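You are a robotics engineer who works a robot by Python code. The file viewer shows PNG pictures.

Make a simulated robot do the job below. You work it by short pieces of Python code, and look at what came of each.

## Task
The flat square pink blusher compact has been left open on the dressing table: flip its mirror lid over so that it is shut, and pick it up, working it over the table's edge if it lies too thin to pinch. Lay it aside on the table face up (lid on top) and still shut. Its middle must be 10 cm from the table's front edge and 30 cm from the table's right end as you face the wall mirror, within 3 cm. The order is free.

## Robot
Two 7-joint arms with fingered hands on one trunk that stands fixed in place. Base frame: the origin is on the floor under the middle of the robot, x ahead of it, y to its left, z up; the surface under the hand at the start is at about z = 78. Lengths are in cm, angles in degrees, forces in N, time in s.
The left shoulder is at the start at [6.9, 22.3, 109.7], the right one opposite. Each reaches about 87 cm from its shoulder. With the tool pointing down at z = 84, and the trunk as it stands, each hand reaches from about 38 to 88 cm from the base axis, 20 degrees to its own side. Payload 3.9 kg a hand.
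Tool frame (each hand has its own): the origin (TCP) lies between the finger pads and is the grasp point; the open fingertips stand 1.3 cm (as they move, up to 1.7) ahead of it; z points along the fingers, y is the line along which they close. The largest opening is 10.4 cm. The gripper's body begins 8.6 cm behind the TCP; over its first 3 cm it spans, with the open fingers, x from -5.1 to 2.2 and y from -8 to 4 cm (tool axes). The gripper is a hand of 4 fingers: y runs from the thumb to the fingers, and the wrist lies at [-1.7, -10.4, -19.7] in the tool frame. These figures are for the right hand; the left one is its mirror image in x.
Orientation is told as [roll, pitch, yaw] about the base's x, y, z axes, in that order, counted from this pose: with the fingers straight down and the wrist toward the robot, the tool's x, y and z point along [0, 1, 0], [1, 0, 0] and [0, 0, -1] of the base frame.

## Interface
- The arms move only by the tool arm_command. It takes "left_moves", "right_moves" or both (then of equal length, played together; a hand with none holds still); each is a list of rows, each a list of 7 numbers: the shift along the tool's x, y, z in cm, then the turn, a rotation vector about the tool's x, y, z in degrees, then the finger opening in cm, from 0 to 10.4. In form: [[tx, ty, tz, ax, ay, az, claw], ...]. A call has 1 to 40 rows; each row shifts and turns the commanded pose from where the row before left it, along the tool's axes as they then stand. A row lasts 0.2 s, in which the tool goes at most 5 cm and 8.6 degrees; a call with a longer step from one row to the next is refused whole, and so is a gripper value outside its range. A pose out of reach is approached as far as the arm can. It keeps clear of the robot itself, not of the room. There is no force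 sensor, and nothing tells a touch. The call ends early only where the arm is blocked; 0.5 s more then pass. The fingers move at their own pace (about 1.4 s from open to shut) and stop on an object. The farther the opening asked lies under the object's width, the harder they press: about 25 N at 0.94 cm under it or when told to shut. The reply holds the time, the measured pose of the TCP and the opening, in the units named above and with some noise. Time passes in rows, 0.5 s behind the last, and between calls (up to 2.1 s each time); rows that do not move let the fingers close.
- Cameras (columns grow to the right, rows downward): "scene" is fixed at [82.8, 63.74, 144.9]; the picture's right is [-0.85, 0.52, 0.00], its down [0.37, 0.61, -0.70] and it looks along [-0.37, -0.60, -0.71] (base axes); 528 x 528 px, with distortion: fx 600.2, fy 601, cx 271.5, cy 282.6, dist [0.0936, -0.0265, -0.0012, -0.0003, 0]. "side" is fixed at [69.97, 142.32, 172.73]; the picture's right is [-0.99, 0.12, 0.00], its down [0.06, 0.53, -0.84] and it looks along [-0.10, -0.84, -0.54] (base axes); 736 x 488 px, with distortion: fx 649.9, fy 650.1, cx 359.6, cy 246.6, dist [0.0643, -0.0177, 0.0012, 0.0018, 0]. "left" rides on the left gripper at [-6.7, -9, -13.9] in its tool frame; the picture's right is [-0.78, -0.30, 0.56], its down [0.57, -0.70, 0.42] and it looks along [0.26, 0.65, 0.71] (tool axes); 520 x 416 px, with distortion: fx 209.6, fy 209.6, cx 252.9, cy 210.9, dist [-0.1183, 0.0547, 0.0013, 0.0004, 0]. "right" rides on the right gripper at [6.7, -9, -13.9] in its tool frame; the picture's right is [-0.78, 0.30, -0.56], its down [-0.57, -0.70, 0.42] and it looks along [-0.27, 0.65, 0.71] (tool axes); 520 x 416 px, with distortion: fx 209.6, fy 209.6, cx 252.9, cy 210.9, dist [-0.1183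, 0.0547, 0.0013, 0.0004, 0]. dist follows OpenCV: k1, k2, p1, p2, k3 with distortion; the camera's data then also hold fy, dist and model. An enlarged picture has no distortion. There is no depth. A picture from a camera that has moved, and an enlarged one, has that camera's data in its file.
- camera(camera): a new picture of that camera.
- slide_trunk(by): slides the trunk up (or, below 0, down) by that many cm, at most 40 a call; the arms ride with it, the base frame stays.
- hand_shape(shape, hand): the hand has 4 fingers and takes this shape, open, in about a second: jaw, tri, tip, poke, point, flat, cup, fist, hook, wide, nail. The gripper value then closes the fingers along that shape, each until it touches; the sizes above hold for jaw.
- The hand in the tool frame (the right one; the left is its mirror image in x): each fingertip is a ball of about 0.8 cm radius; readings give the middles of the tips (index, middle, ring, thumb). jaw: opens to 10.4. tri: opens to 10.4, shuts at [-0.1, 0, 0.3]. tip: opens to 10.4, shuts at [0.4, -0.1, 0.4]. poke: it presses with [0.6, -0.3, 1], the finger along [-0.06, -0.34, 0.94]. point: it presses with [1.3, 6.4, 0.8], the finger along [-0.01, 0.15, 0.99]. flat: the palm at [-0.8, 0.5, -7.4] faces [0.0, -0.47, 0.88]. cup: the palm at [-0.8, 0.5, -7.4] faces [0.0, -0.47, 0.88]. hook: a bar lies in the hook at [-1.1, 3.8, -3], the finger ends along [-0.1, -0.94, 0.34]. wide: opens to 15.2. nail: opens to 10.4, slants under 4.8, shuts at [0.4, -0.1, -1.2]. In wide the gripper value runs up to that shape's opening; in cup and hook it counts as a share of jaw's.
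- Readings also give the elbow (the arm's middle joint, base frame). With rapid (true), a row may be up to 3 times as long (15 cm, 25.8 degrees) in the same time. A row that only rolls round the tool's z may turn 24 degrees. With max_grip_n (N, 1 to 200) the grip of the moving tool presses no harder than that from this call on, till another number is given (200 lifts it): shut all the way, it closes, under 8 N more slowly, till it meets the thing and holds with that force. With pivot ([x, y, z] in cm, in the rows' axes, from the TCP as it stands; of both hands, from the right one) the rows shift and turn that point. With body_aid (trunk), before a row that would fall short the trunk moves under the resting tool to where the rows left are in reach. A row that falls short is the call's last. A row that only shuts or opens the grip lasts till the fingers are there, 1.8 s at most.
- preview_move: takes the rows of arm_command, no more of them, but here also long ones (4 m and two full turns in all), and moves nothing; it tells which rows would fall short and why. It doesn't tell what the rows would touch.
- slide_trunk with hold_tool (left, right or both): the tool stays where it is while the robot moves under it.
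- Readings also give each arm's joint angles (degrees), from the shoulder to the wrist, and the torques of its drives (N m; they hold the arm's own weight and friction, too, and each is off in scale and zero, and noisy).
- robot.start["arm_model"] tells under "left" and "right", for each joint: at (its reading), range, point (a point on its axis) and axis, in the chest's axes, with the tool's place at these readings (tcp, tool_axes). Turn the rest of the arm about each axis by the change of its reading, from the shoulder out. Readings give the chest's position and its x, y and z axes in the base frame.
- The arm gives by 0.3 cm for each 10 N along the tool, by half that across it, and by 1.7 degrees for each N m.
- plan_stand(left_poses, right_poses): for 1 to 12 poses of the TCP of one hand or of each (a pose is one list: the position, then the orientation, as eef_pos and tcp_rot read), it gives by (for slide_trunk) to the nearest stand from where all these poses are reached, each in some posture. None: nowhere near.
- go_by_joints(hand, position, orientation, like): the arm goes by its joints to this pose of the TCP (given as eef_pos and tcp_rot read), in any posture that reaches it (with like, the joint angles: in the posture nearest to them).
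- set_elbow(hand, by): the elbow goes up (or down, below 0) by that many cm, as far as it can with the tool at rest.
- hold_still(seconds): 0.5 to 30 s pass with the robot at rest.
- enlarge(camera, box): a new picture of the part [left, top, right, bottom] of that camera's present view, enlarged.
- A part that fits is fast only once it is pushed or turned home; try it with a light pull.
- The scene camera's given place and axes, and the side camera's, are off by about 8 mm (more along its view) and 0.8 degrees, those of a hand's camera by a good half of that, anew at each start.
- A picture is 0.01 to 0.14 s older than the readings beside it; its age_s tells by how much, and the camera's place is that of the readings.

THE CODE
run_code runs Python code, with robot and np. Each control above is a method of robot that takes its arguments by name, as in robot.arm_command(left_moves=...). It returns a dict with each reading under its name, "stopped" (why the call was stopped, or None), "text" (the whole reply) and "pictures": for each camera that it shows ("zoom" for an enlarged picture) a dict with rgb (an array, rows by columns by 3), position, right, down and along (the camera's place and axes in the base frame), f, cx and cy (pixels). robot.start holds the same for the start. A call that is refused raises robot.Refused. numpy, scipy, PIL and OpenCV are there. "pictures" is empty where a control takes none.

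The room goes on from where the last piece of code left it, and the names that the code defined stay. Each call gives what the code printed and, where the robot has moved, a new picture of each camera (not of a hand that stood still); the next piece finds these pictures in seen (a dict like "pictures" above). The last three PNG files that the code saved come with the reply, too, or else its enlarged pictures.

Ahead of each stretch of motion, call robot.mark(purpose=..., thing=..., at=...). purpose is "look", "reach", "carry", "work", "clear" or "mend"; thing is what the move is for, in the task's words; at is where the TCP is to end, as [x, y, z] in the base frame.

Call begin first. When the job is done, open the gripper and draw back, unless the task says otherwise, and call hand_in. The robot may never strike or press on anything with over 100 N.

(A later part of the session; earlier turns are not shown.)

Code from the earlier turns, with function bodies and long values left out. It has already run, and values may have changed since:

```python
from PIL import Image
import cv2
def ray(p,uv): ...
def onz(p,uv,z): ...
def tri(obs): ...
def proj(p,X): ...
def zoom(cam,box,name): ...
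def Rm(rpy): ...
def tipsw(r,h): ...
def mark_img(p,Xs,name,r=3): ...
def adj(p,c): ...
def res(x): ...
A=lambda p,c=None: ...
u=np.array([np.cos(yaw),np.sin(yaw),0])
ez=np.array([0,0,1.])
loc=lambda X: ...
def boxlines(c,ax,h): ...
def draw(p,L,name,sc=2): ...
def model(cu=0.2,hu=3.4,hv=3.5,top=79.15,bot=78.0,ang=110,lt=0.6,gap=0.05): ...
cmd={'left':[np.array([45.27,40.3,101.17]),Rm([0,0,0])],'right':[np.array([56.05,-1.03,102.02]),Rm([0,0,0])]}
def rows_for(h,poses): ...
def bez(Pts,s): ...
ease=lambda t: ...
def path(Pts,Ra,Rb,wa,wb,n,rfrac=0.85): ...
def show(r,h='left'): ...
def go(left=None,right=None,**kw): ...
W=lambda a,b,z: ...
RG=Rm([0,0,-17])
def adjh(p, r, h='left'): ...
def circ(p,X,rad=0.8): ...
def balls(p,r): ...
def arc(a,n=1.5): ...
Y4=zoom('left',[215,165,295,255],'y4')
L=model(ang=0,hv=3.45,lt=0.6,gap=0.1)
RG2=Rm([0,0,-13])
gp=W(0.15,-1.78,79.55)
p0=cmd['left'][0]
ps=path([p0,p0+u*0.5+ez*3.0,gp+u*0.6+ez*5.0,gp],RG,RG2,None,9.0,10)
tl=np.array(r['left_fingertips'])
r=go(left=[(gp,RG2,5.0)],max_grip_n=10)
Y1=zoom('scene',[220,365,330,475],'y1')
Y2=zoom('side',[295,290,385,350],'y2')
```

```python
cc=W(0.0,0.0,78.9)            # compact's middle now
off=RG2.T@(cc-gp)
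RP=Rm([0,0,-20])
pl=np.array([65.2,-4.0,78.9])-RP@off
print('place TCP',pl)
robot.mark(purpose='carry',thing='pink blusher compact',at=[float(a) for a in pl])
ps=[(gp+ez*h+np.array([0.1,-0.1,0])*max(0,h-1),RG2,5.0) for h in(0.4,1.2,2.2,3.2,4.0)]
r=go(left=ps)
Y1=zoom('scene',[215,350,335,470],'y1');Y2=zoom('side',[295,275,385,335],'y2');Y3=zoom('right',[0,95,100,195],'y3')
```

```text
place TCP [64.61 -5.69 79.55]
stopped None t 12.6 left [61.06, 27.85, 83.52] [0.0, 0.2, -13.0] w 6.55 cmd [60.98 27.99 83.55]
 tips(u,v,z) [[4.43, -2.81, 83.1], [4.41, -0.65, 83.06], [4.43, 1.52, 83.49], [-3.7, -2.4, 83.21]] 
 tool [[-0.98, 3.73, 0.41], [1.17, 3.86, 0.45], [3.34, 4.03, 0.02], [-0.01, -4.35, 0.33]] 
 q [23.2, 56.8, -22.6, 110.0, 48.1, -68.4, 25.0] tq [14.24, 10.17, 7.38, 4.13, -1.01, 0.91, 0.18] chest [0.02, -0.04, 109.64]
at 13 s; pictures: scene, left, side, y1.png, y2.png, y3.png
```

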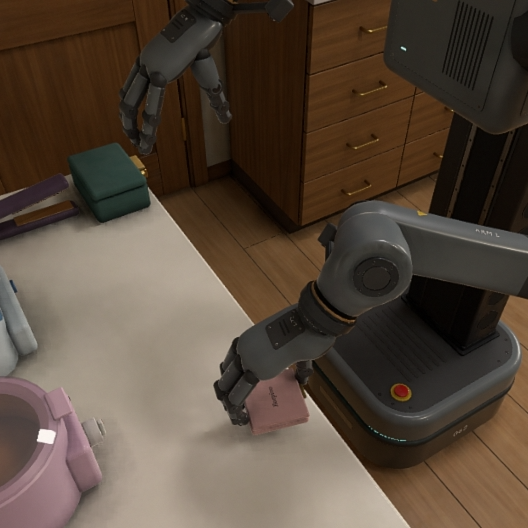

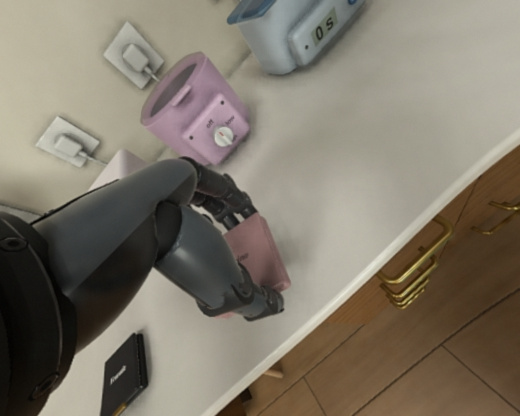

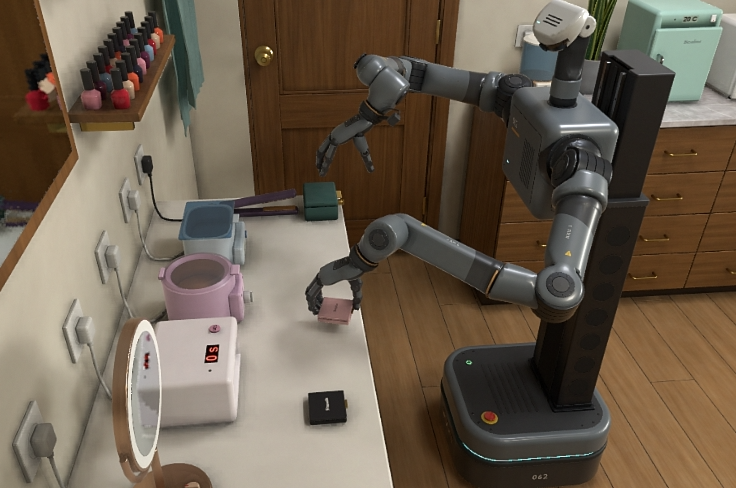

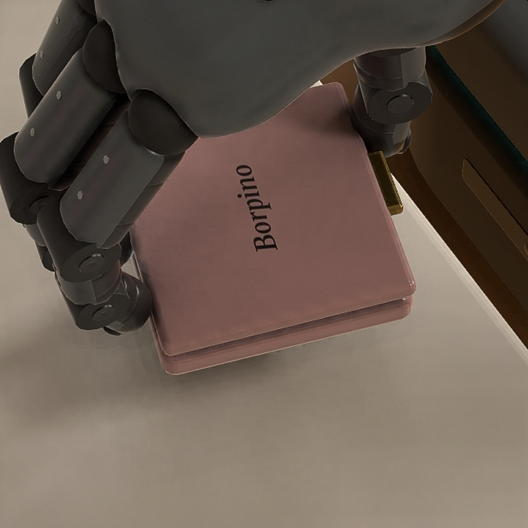

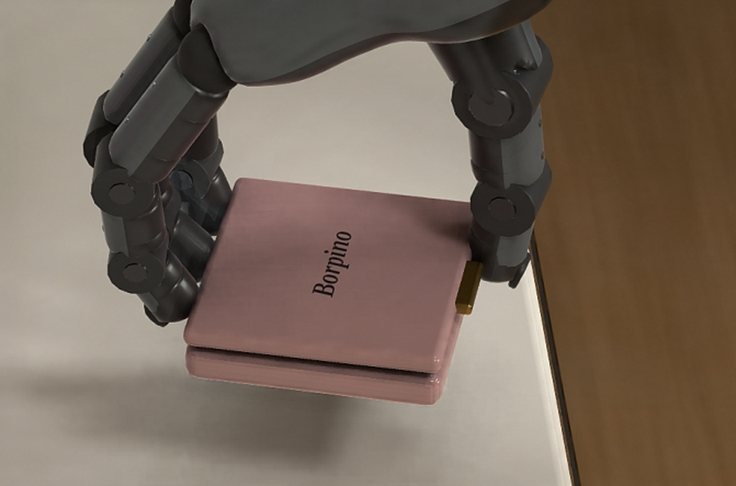

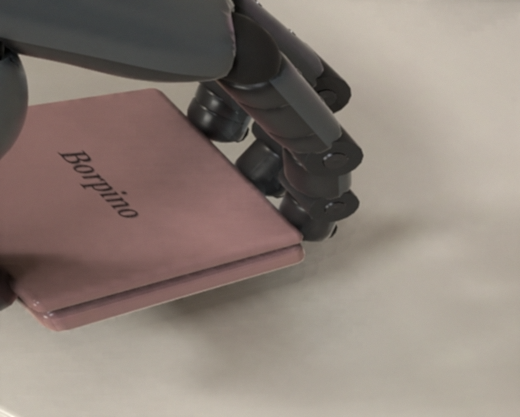

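```python
p0=cmd['left'][0]
hov=pl+ez*1.5
lp=path([p0,p0+[0.5,-3,5],hov+[0,2,9],hov],RG2,RP,None,5.0,16)
q0=cmd['right'][0]
rp=path([q0,np.array([46,-30,102.])],cmd['right'][1],cmd['right'][1],None,10.4,11);rp+= [rp[-1]]*5
for a,b in zip(lp,rp): print(a[0],b[0])
print(robot.preview_move(left_moves=rows_for('left',lp),right_moves=rows_for('right',rp))['text'])
```

```text
[61.02 27.75 83.88] [ 55.82  -1.7  102.02]
[61.14 26.86 84.64] [ 55.17  -3.55 102.02]
[61.34 25.25 85.47] [ 54.22  -6.32 102.02]
[61.61 23.02 86.22] [ 53.03  -9.74 102.01]
[61.92 20.3  86.83] [ 51.71 -13.55 102.01]
[62.27 17.22 87.26] [ 50.34 -17.48 102.01]
[62.64 13.9  87.51] [ 49.02 -21.29 102.01]
[63.02 10.46 87.54] [ 47.83 -24.71 102.  ]
[63.39  7.03 87.35] [ 46.88 -27.48 102.  ]
[63.73  3.73 86.9 ] [ 46.23 -29.33 102.  ]
[64.04  0.7  86.17] [ 46. -30. 102.]
[64.3  -1.89 85.15] [ 46. -30. 102.]
[64.48 -3.87 83.87] [ 46. -30. 102.]
[64.58 -5.08 82.51] [ 46. -30. 102.]
[64.61 -5.58 81.45] [ 46. -30. 102.]
[64.61 -5.69 81.05] [ 46. -30. 102.]
every row is in reach
left fingertips at the last pose, as now bent (base frame): [[67.8, -7.9, 80.7], [68.6, -6.0, 80.7], [69.5, -4.0, 81.1], [60.5, -4.2, 80.8]]
right fingertips at the last pose, as now bent (base frame): [[51.9, -28.8, 101.7], [52.0, -31.1, 101.6], [51.9, -33.5, 102.0], [40.0, -30.0, 101.9]]
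at 13 s; pictures: scene, side
```

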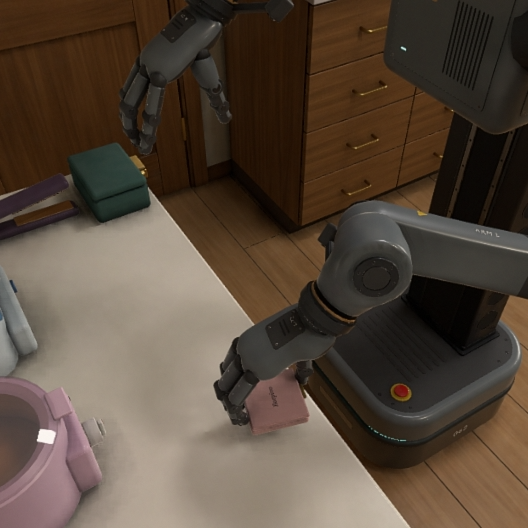

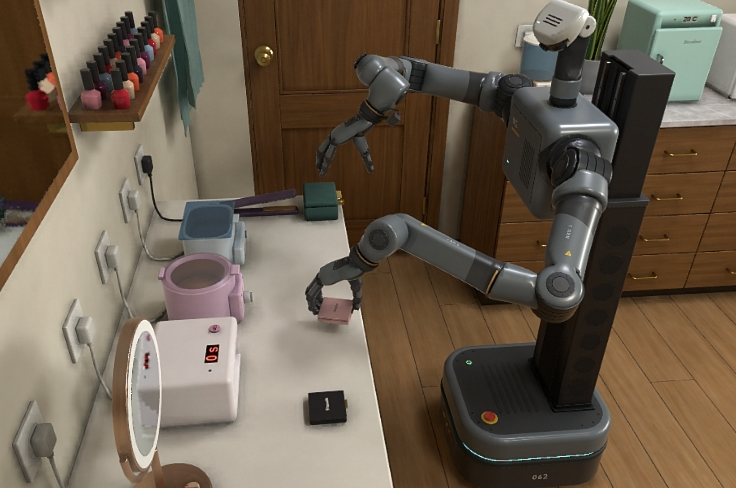

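```python
r=go(left=lp,right=rp)
uv=proj(A(seen['scene'],'scene'),[65.2,-4,80]);print(uv);Y1=zoom('scene',[int(uv[0]-50),int(uv[1]-55),int(uv[0]+50),int(uv[1]+45)],'y1')
uv=proj(A(seen['side'],'side'),[65.2,-4,80]);print(uv);Y2=zoom('side',[int(uv[0]-42),int(uv[1]-30),int(uv[0]+42),int(uv[1]+26)],'y2')
```

```text
stopped None t 16.2 left [64.61, -5.82, 81.08] [-0.3, -0.3, -19.8] w 6.55 cmd [64.61 -5.69 81.05]
 tips(u,v,z) [[17.56, -34.41, 80.69], [17.95, -32.33, 80.74], [18.07, -30.11, 81.06], [9.54, -33.05, 80.73]] 
 tool [[-0.98, 3.73, 0.41], [1.12, 4.01, 0.36], [3.34, 4.03, 0.02], [-0.01, -4.35, 0.33]] 
 q [52.4, 19.0, -52.8, 84.9, 27.8, -71.5, 44.8] tq [18.05, 2.4, 5.9, 5.81, -1.4, 0.82, 0.19] chest [0.02, -0.07, 109.59]
stopped None t 16.2 right [46.04, -29.85, 102.04] [0.0, -0.1, 0.0] w 10.38 cmd [ 46. -30. 102.]
 tips(u,v,z) [[8.44, -58.79, 101.68], [9.18, -60.92, 101.65], [9.95, -63.26, 102.07], [-2.62, -63.43, 101.89]] 
 tool [[1.2, 5.9, 0.37], [-1.06, 5.98, 0.4], [-3.52, 6.03, -0.02], [-0.01, -6.04, 0.14]] 
 q [52.3, 122.6, -42.8, 123.5, -77.2, 53.2, -151.5] tq [10.06, 6.04, 6.66, -3.79, 0.76, -0.58, 0.02] chest [0.02, -0.07, 109.59]
[136.3  262.81]
[311.31 241.7 ]
at 16 s; pictures: scene, right, left, side, y1.png, y2.png
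```

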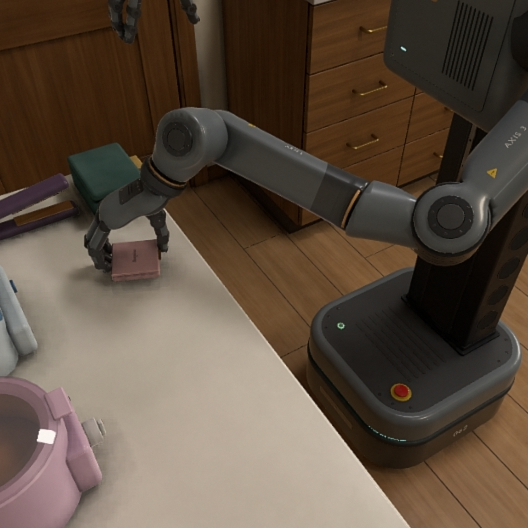

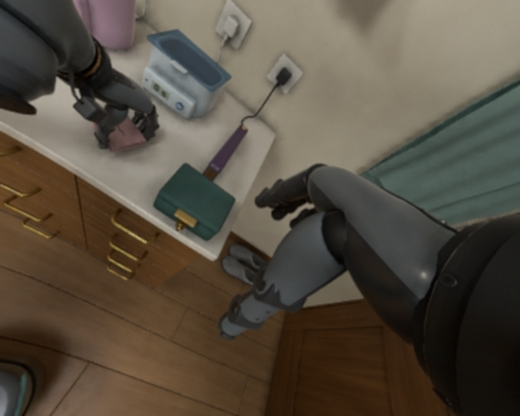

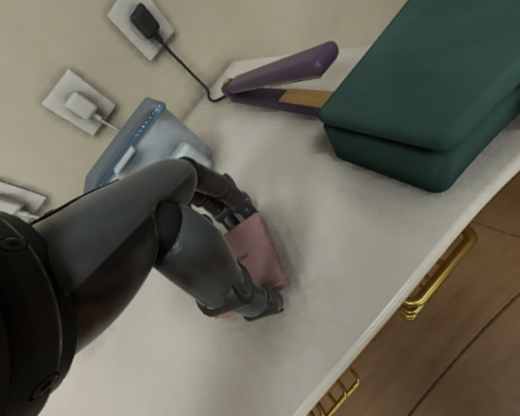

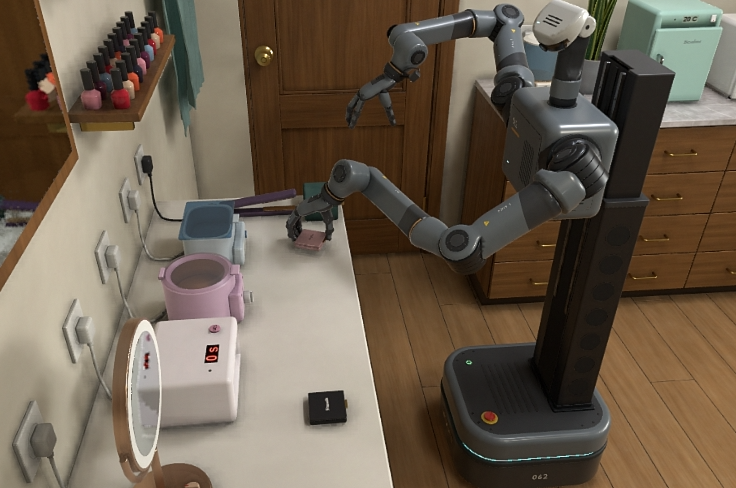

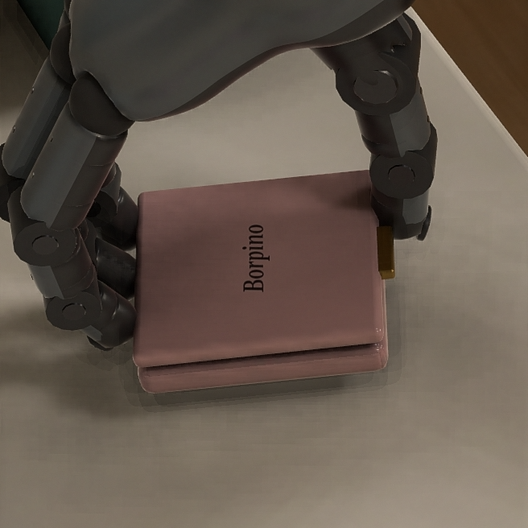

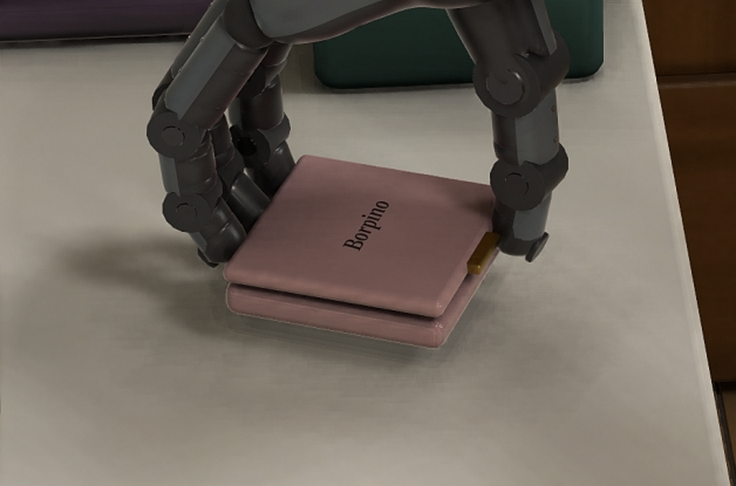

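```python
X,e=tri([(A(Y1,'scene'),(254,258)),(A(Y2,'side'),(366,226))]);print('logo',X,e)
assert abs(X[0]-65.2)<0.8 and abs(X[1]+4)<0.8
pd=pl-ez*0.05
r=go(left=[(pd+ez*h,RP,5.0) for h in(1.0,0.5,0.15,0.0)])
robot.mark(purpose='clear',thing='pink blusher compact',at=[float(a) for a in pd])
r=go(left=[(pd,RP,9.0)])
Y1=zoom('scene',[86,215,186,315],'y1');Y2=zoom('side',[269,216,353,272],'y2');Y3=zoom('right',[90,100,170,170],'y3')
```

```text
logo [65.27 -4.   81.48] [0.03, 0.03]
stopped None t 17.3 left [64.64, -5.7, 79.68] [-0.3, -0.3, -19.8] w 6.55 cmd [64.61 -5.69 79.5 ]
 tips(u,v,z) [[17.56, -34.29, 79.29], [17.94, -32.21, 79.34], [18.07, -29.99, 79.66], [9.56, -33.0, 79.35]] 
 tool [[-0.98, 3.73, 0.41], [1.12, 4.01, 0.36], [3.34, 4.03, 0.02], [-0.08, -4.32, 0.31]] 
 q [51.4, 18.6, -53.5, 83.7, 26.8, -69.8, 44.9] tq [17.95, 1.01, 5.66, 5.04, -0.94, 0.62, 0.15] chest [-0.0, -0.06, 109.59]
stopped None t 18.6 left [64.62, -5.72, 79.65] [-0.3, -0.3, -19.8] w 9.07 cmd [64.61 -5.69 79.5 ]
 tips(u,v,z) [[19.18, -34.61, 79.29], [19.11, -32.37, 79.31], [19.32, -30.02, 79.64], [8.44, -32.94, 79.33]] 
 tool [[-1.2, 5.38, 0.39], [1.04, 5.2, 0.36], [3.39, 5.3, 0.02], [-0.05, -5.43, 0.29]] 
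 q [51.4, 18.6, -53.5, 83.8, 26.8, -69.8, 44.9] tq [18.05, 2.37, 5.86, 5.25, -1.24, 0.75, 0.15] chest [0.01, -0.06, 109.59]
at 19 s; pictures: scene, left, side, y1.png, y2.png, y3.png
```

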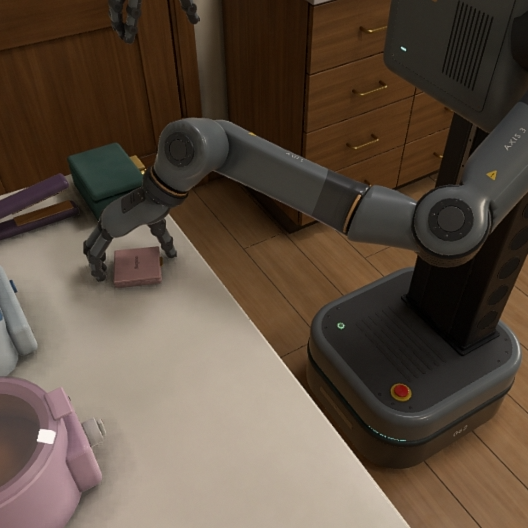

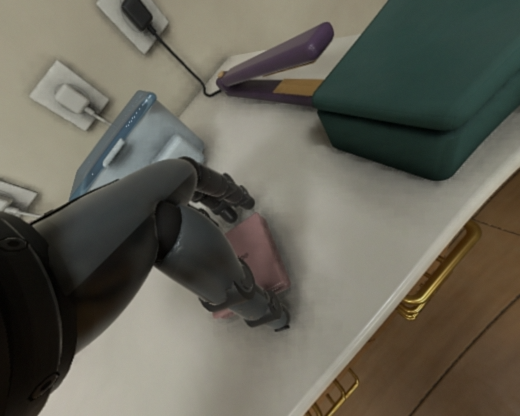

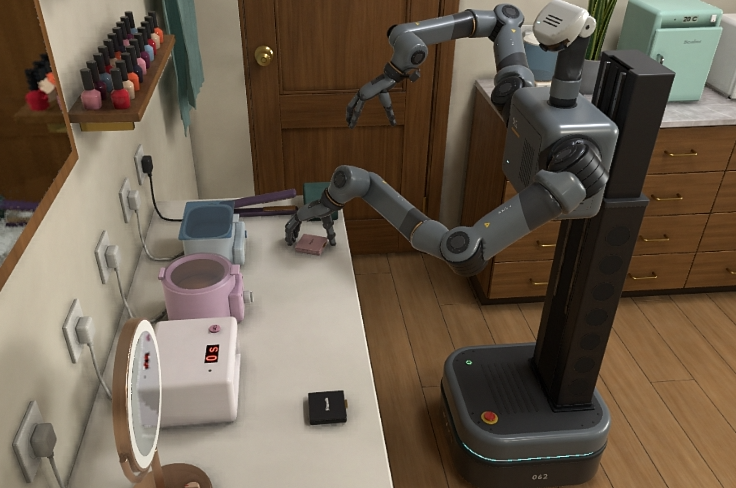

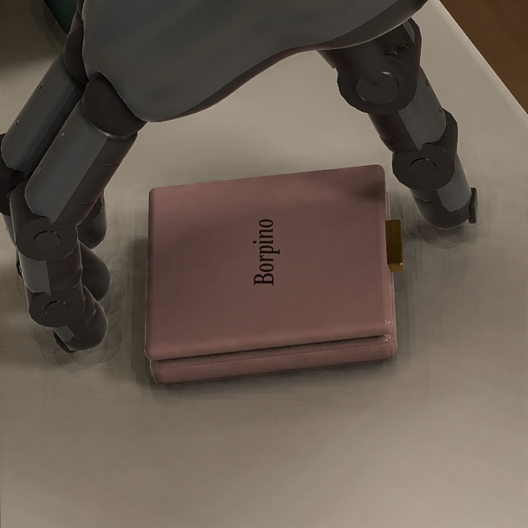

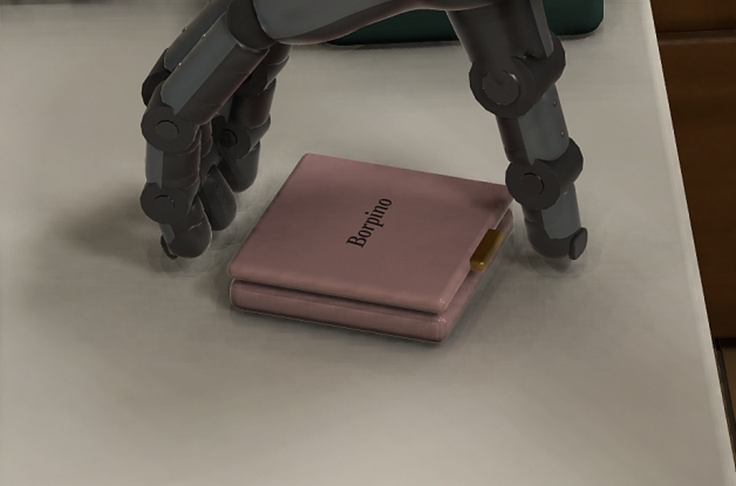

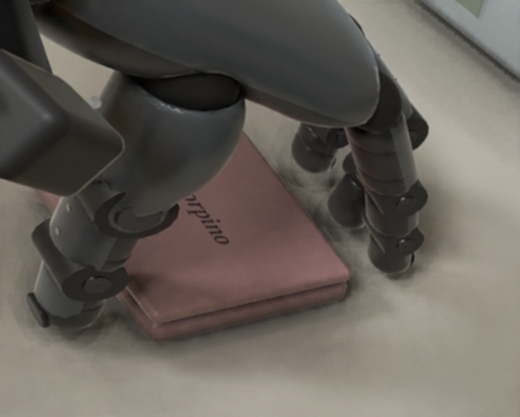

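```python
Y1=zoom('scene',[100,232,176,308],'y1');Y2=zoom('side',[285,226,337,260],'y2')
sa=A(Y1,'scene');sb=A(Y2,'side')
yw=np.radians(-22);u2=np.array([np.cos(yw),np.sin(yw),0]);v2=np.array([-np.sin(yw),np.cos(yw),0]);c2=np.array([65.15,-3.95,0])
# rectify the +v side face
for nm,p in(('a1',sa),('a2',sb)):
    us=np.linspace(4.2,-4.2,840);zs=np.linspace(80.6,77.6,600)
    G=c2+v2*3.3+us[None,:,None]*u2+zs[:,None,None]*ez-p['position']
    mx=(p['f']*(G@p['right'])/(G@p['along'])+p['cx']).astype(np.float32);my=(p['f']*(G@p['down'])/(G@p['along'])+p['cy']).astype(np.float32)
    im=cv2.remap(p['rgb'],mx,my,cv2.INTER_CUBIC);im=np.clip(im.astype(float)*1.6,0,255).astype(np.uint8)
    for z in np.arange(78,80.5,.5): im[int((80.6-z)*200),::6]=(0,255,0)
    Image.fromarray(im).save(nm+'.png')
```

```text
at 19 s; pictures: y2.png, a1.png, a2.png
```

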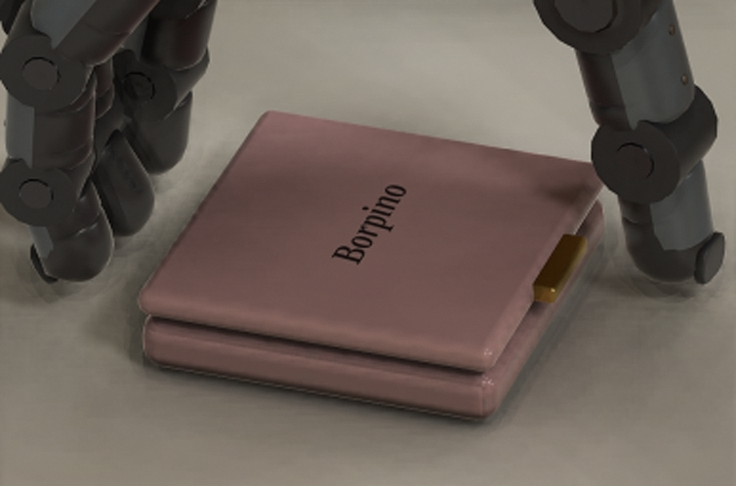

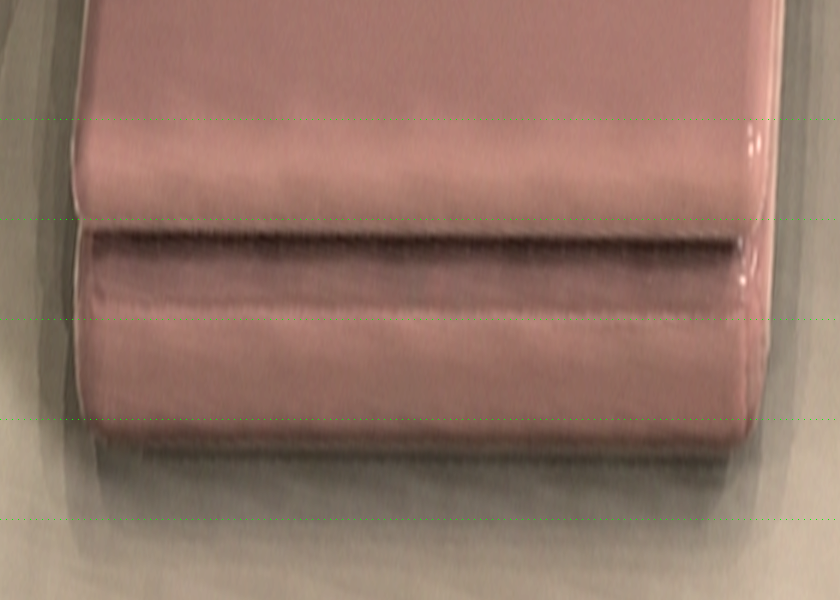

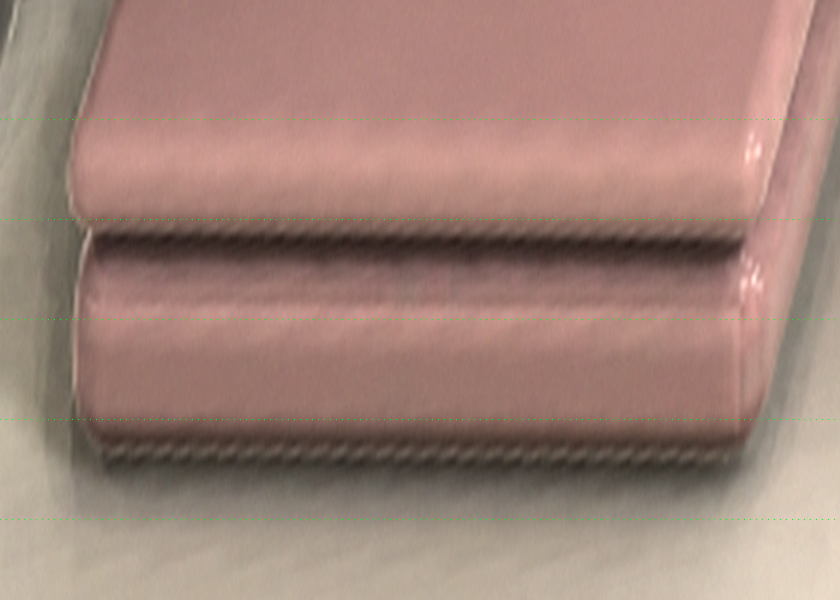

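```python
p0=cmd['left'][0];pe=np.array([52,6,96.])
lp=path([p0,p0+ez*8,p0+ez*14,pe],RP,RP,None,9.0,11)
robot.mark(purpose='clear',thing='pink blusher compact',at=[float(a) for a in pe])
r=go(left=lp)
Y1=zoom('scene',[100,232,176,308],'y1');Y2=zoom('side',[150,165,380,318],'y2')
p=seen['right'];Y3=zoom('right',[80,100,260,280],'y3')
```

```text
stopped None t 21.2 left [52.01, 5.94, 96.04] [0.0, 0.0, -19.7] w 9.03 cmd [52.  6. 96.]
 tips(u,v,z) [[3.5, -27.15, 95.7], [3.64, -24.89, 95.68], [3.85, -22.55, 96.02], [-7.03, -25.48, 95.75]] 
 tool [[-1.22, 5.17, 0.34], [1.04, 5.2, 0.36], [3.39, 5.3, 0.02], [-0.05, -5.43, 0.29]] 
 q [43.1, 38.6, -33.3, 129.3, 41.0, -99.4, 46.4] tq [14.46, 3.8, 5.38, 3.59, -1.06, 0.56, 0.2] chest [-0.0, -0.06, 109.62]
at 21 s; pictures: scene, left, side, y1.png, y2.png, y3.png
```

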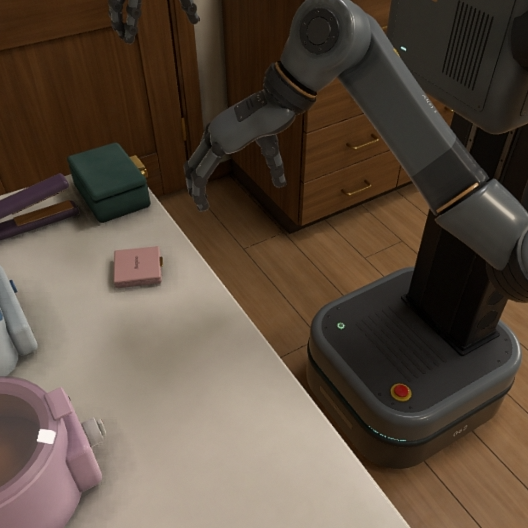

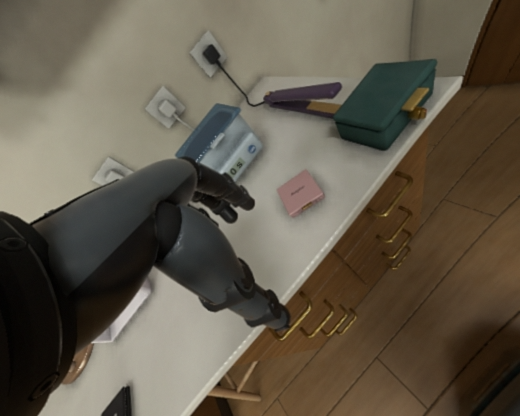

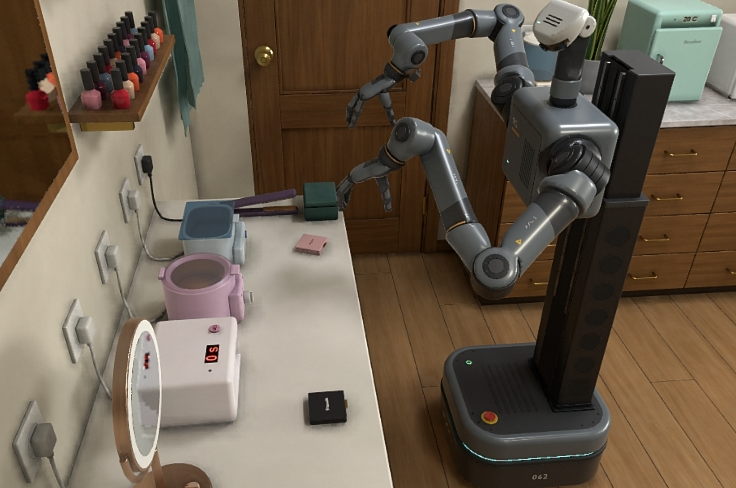

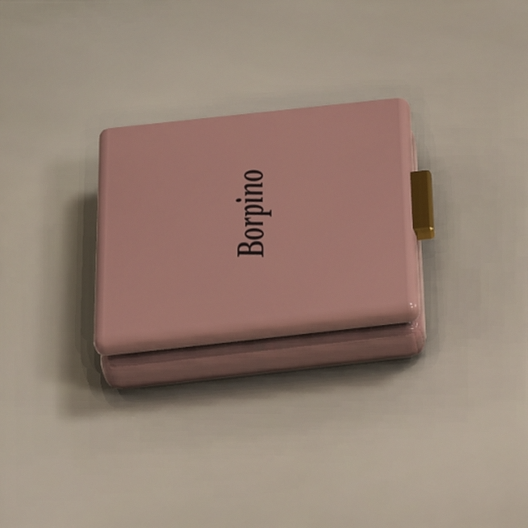

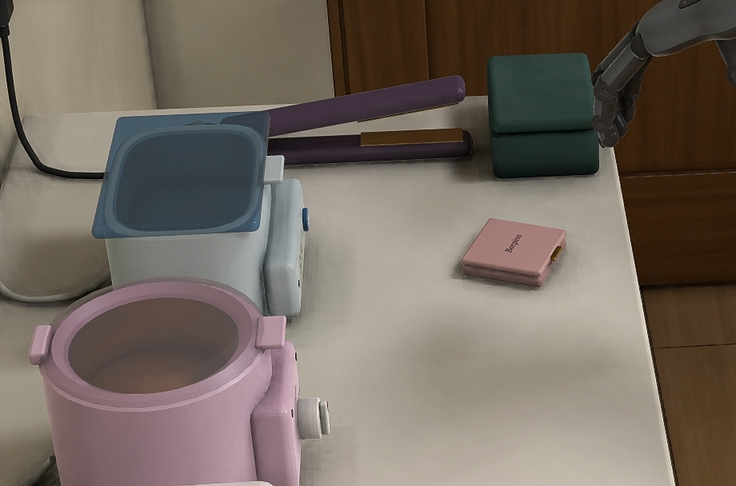

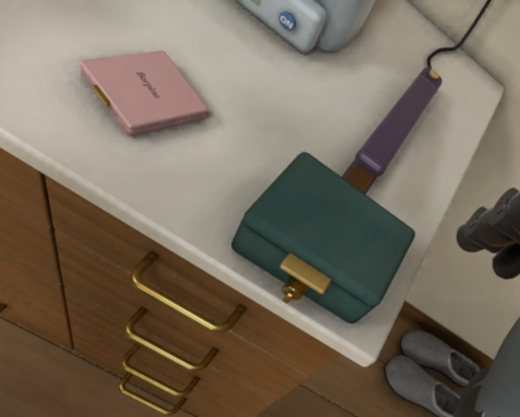

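```python
pr=robot.camera(camera='right');q=adjh(Y3,pr,'right') if 'right_tcp_rot' in pr else A(Y3,'right')
X,e=tri([(A(Y1,'scene'),(251,213)),(A(Y2,'side'),(513,243)),(q,(148,85))]);print('middle',X,e)
for uv in[(0,131),(200,254),(377,356),(405,300),(470,160),(503,92)]: print(uv,onz(q,uv,78.1))
print('from front',X[0]-55.2,'from right end',X[1]+33.9)
```

```text
middle [65.19 -4.31 79.82] [0.09, 0.07, 0.02]
(0, 131) [55.17 -0.74 78.1 ]
(200, 254) [ 55.18 -16.58  78.1 ]
(377, 356) [ 55.78 -34.04  78.1 ]
(405, 300) [ 62.74 -34.17  78.1 ]
(470, 160) [ 88.23 -33.97  78.1 ]
(503, 92) [108.68 -34.05  78.1 ]
from front 9.987582955549428 from right end 29.588649476084452
at 21 s; pictures: none, as the robot has not moved
```

Request:
hand_in()

```text
Handed in.
```

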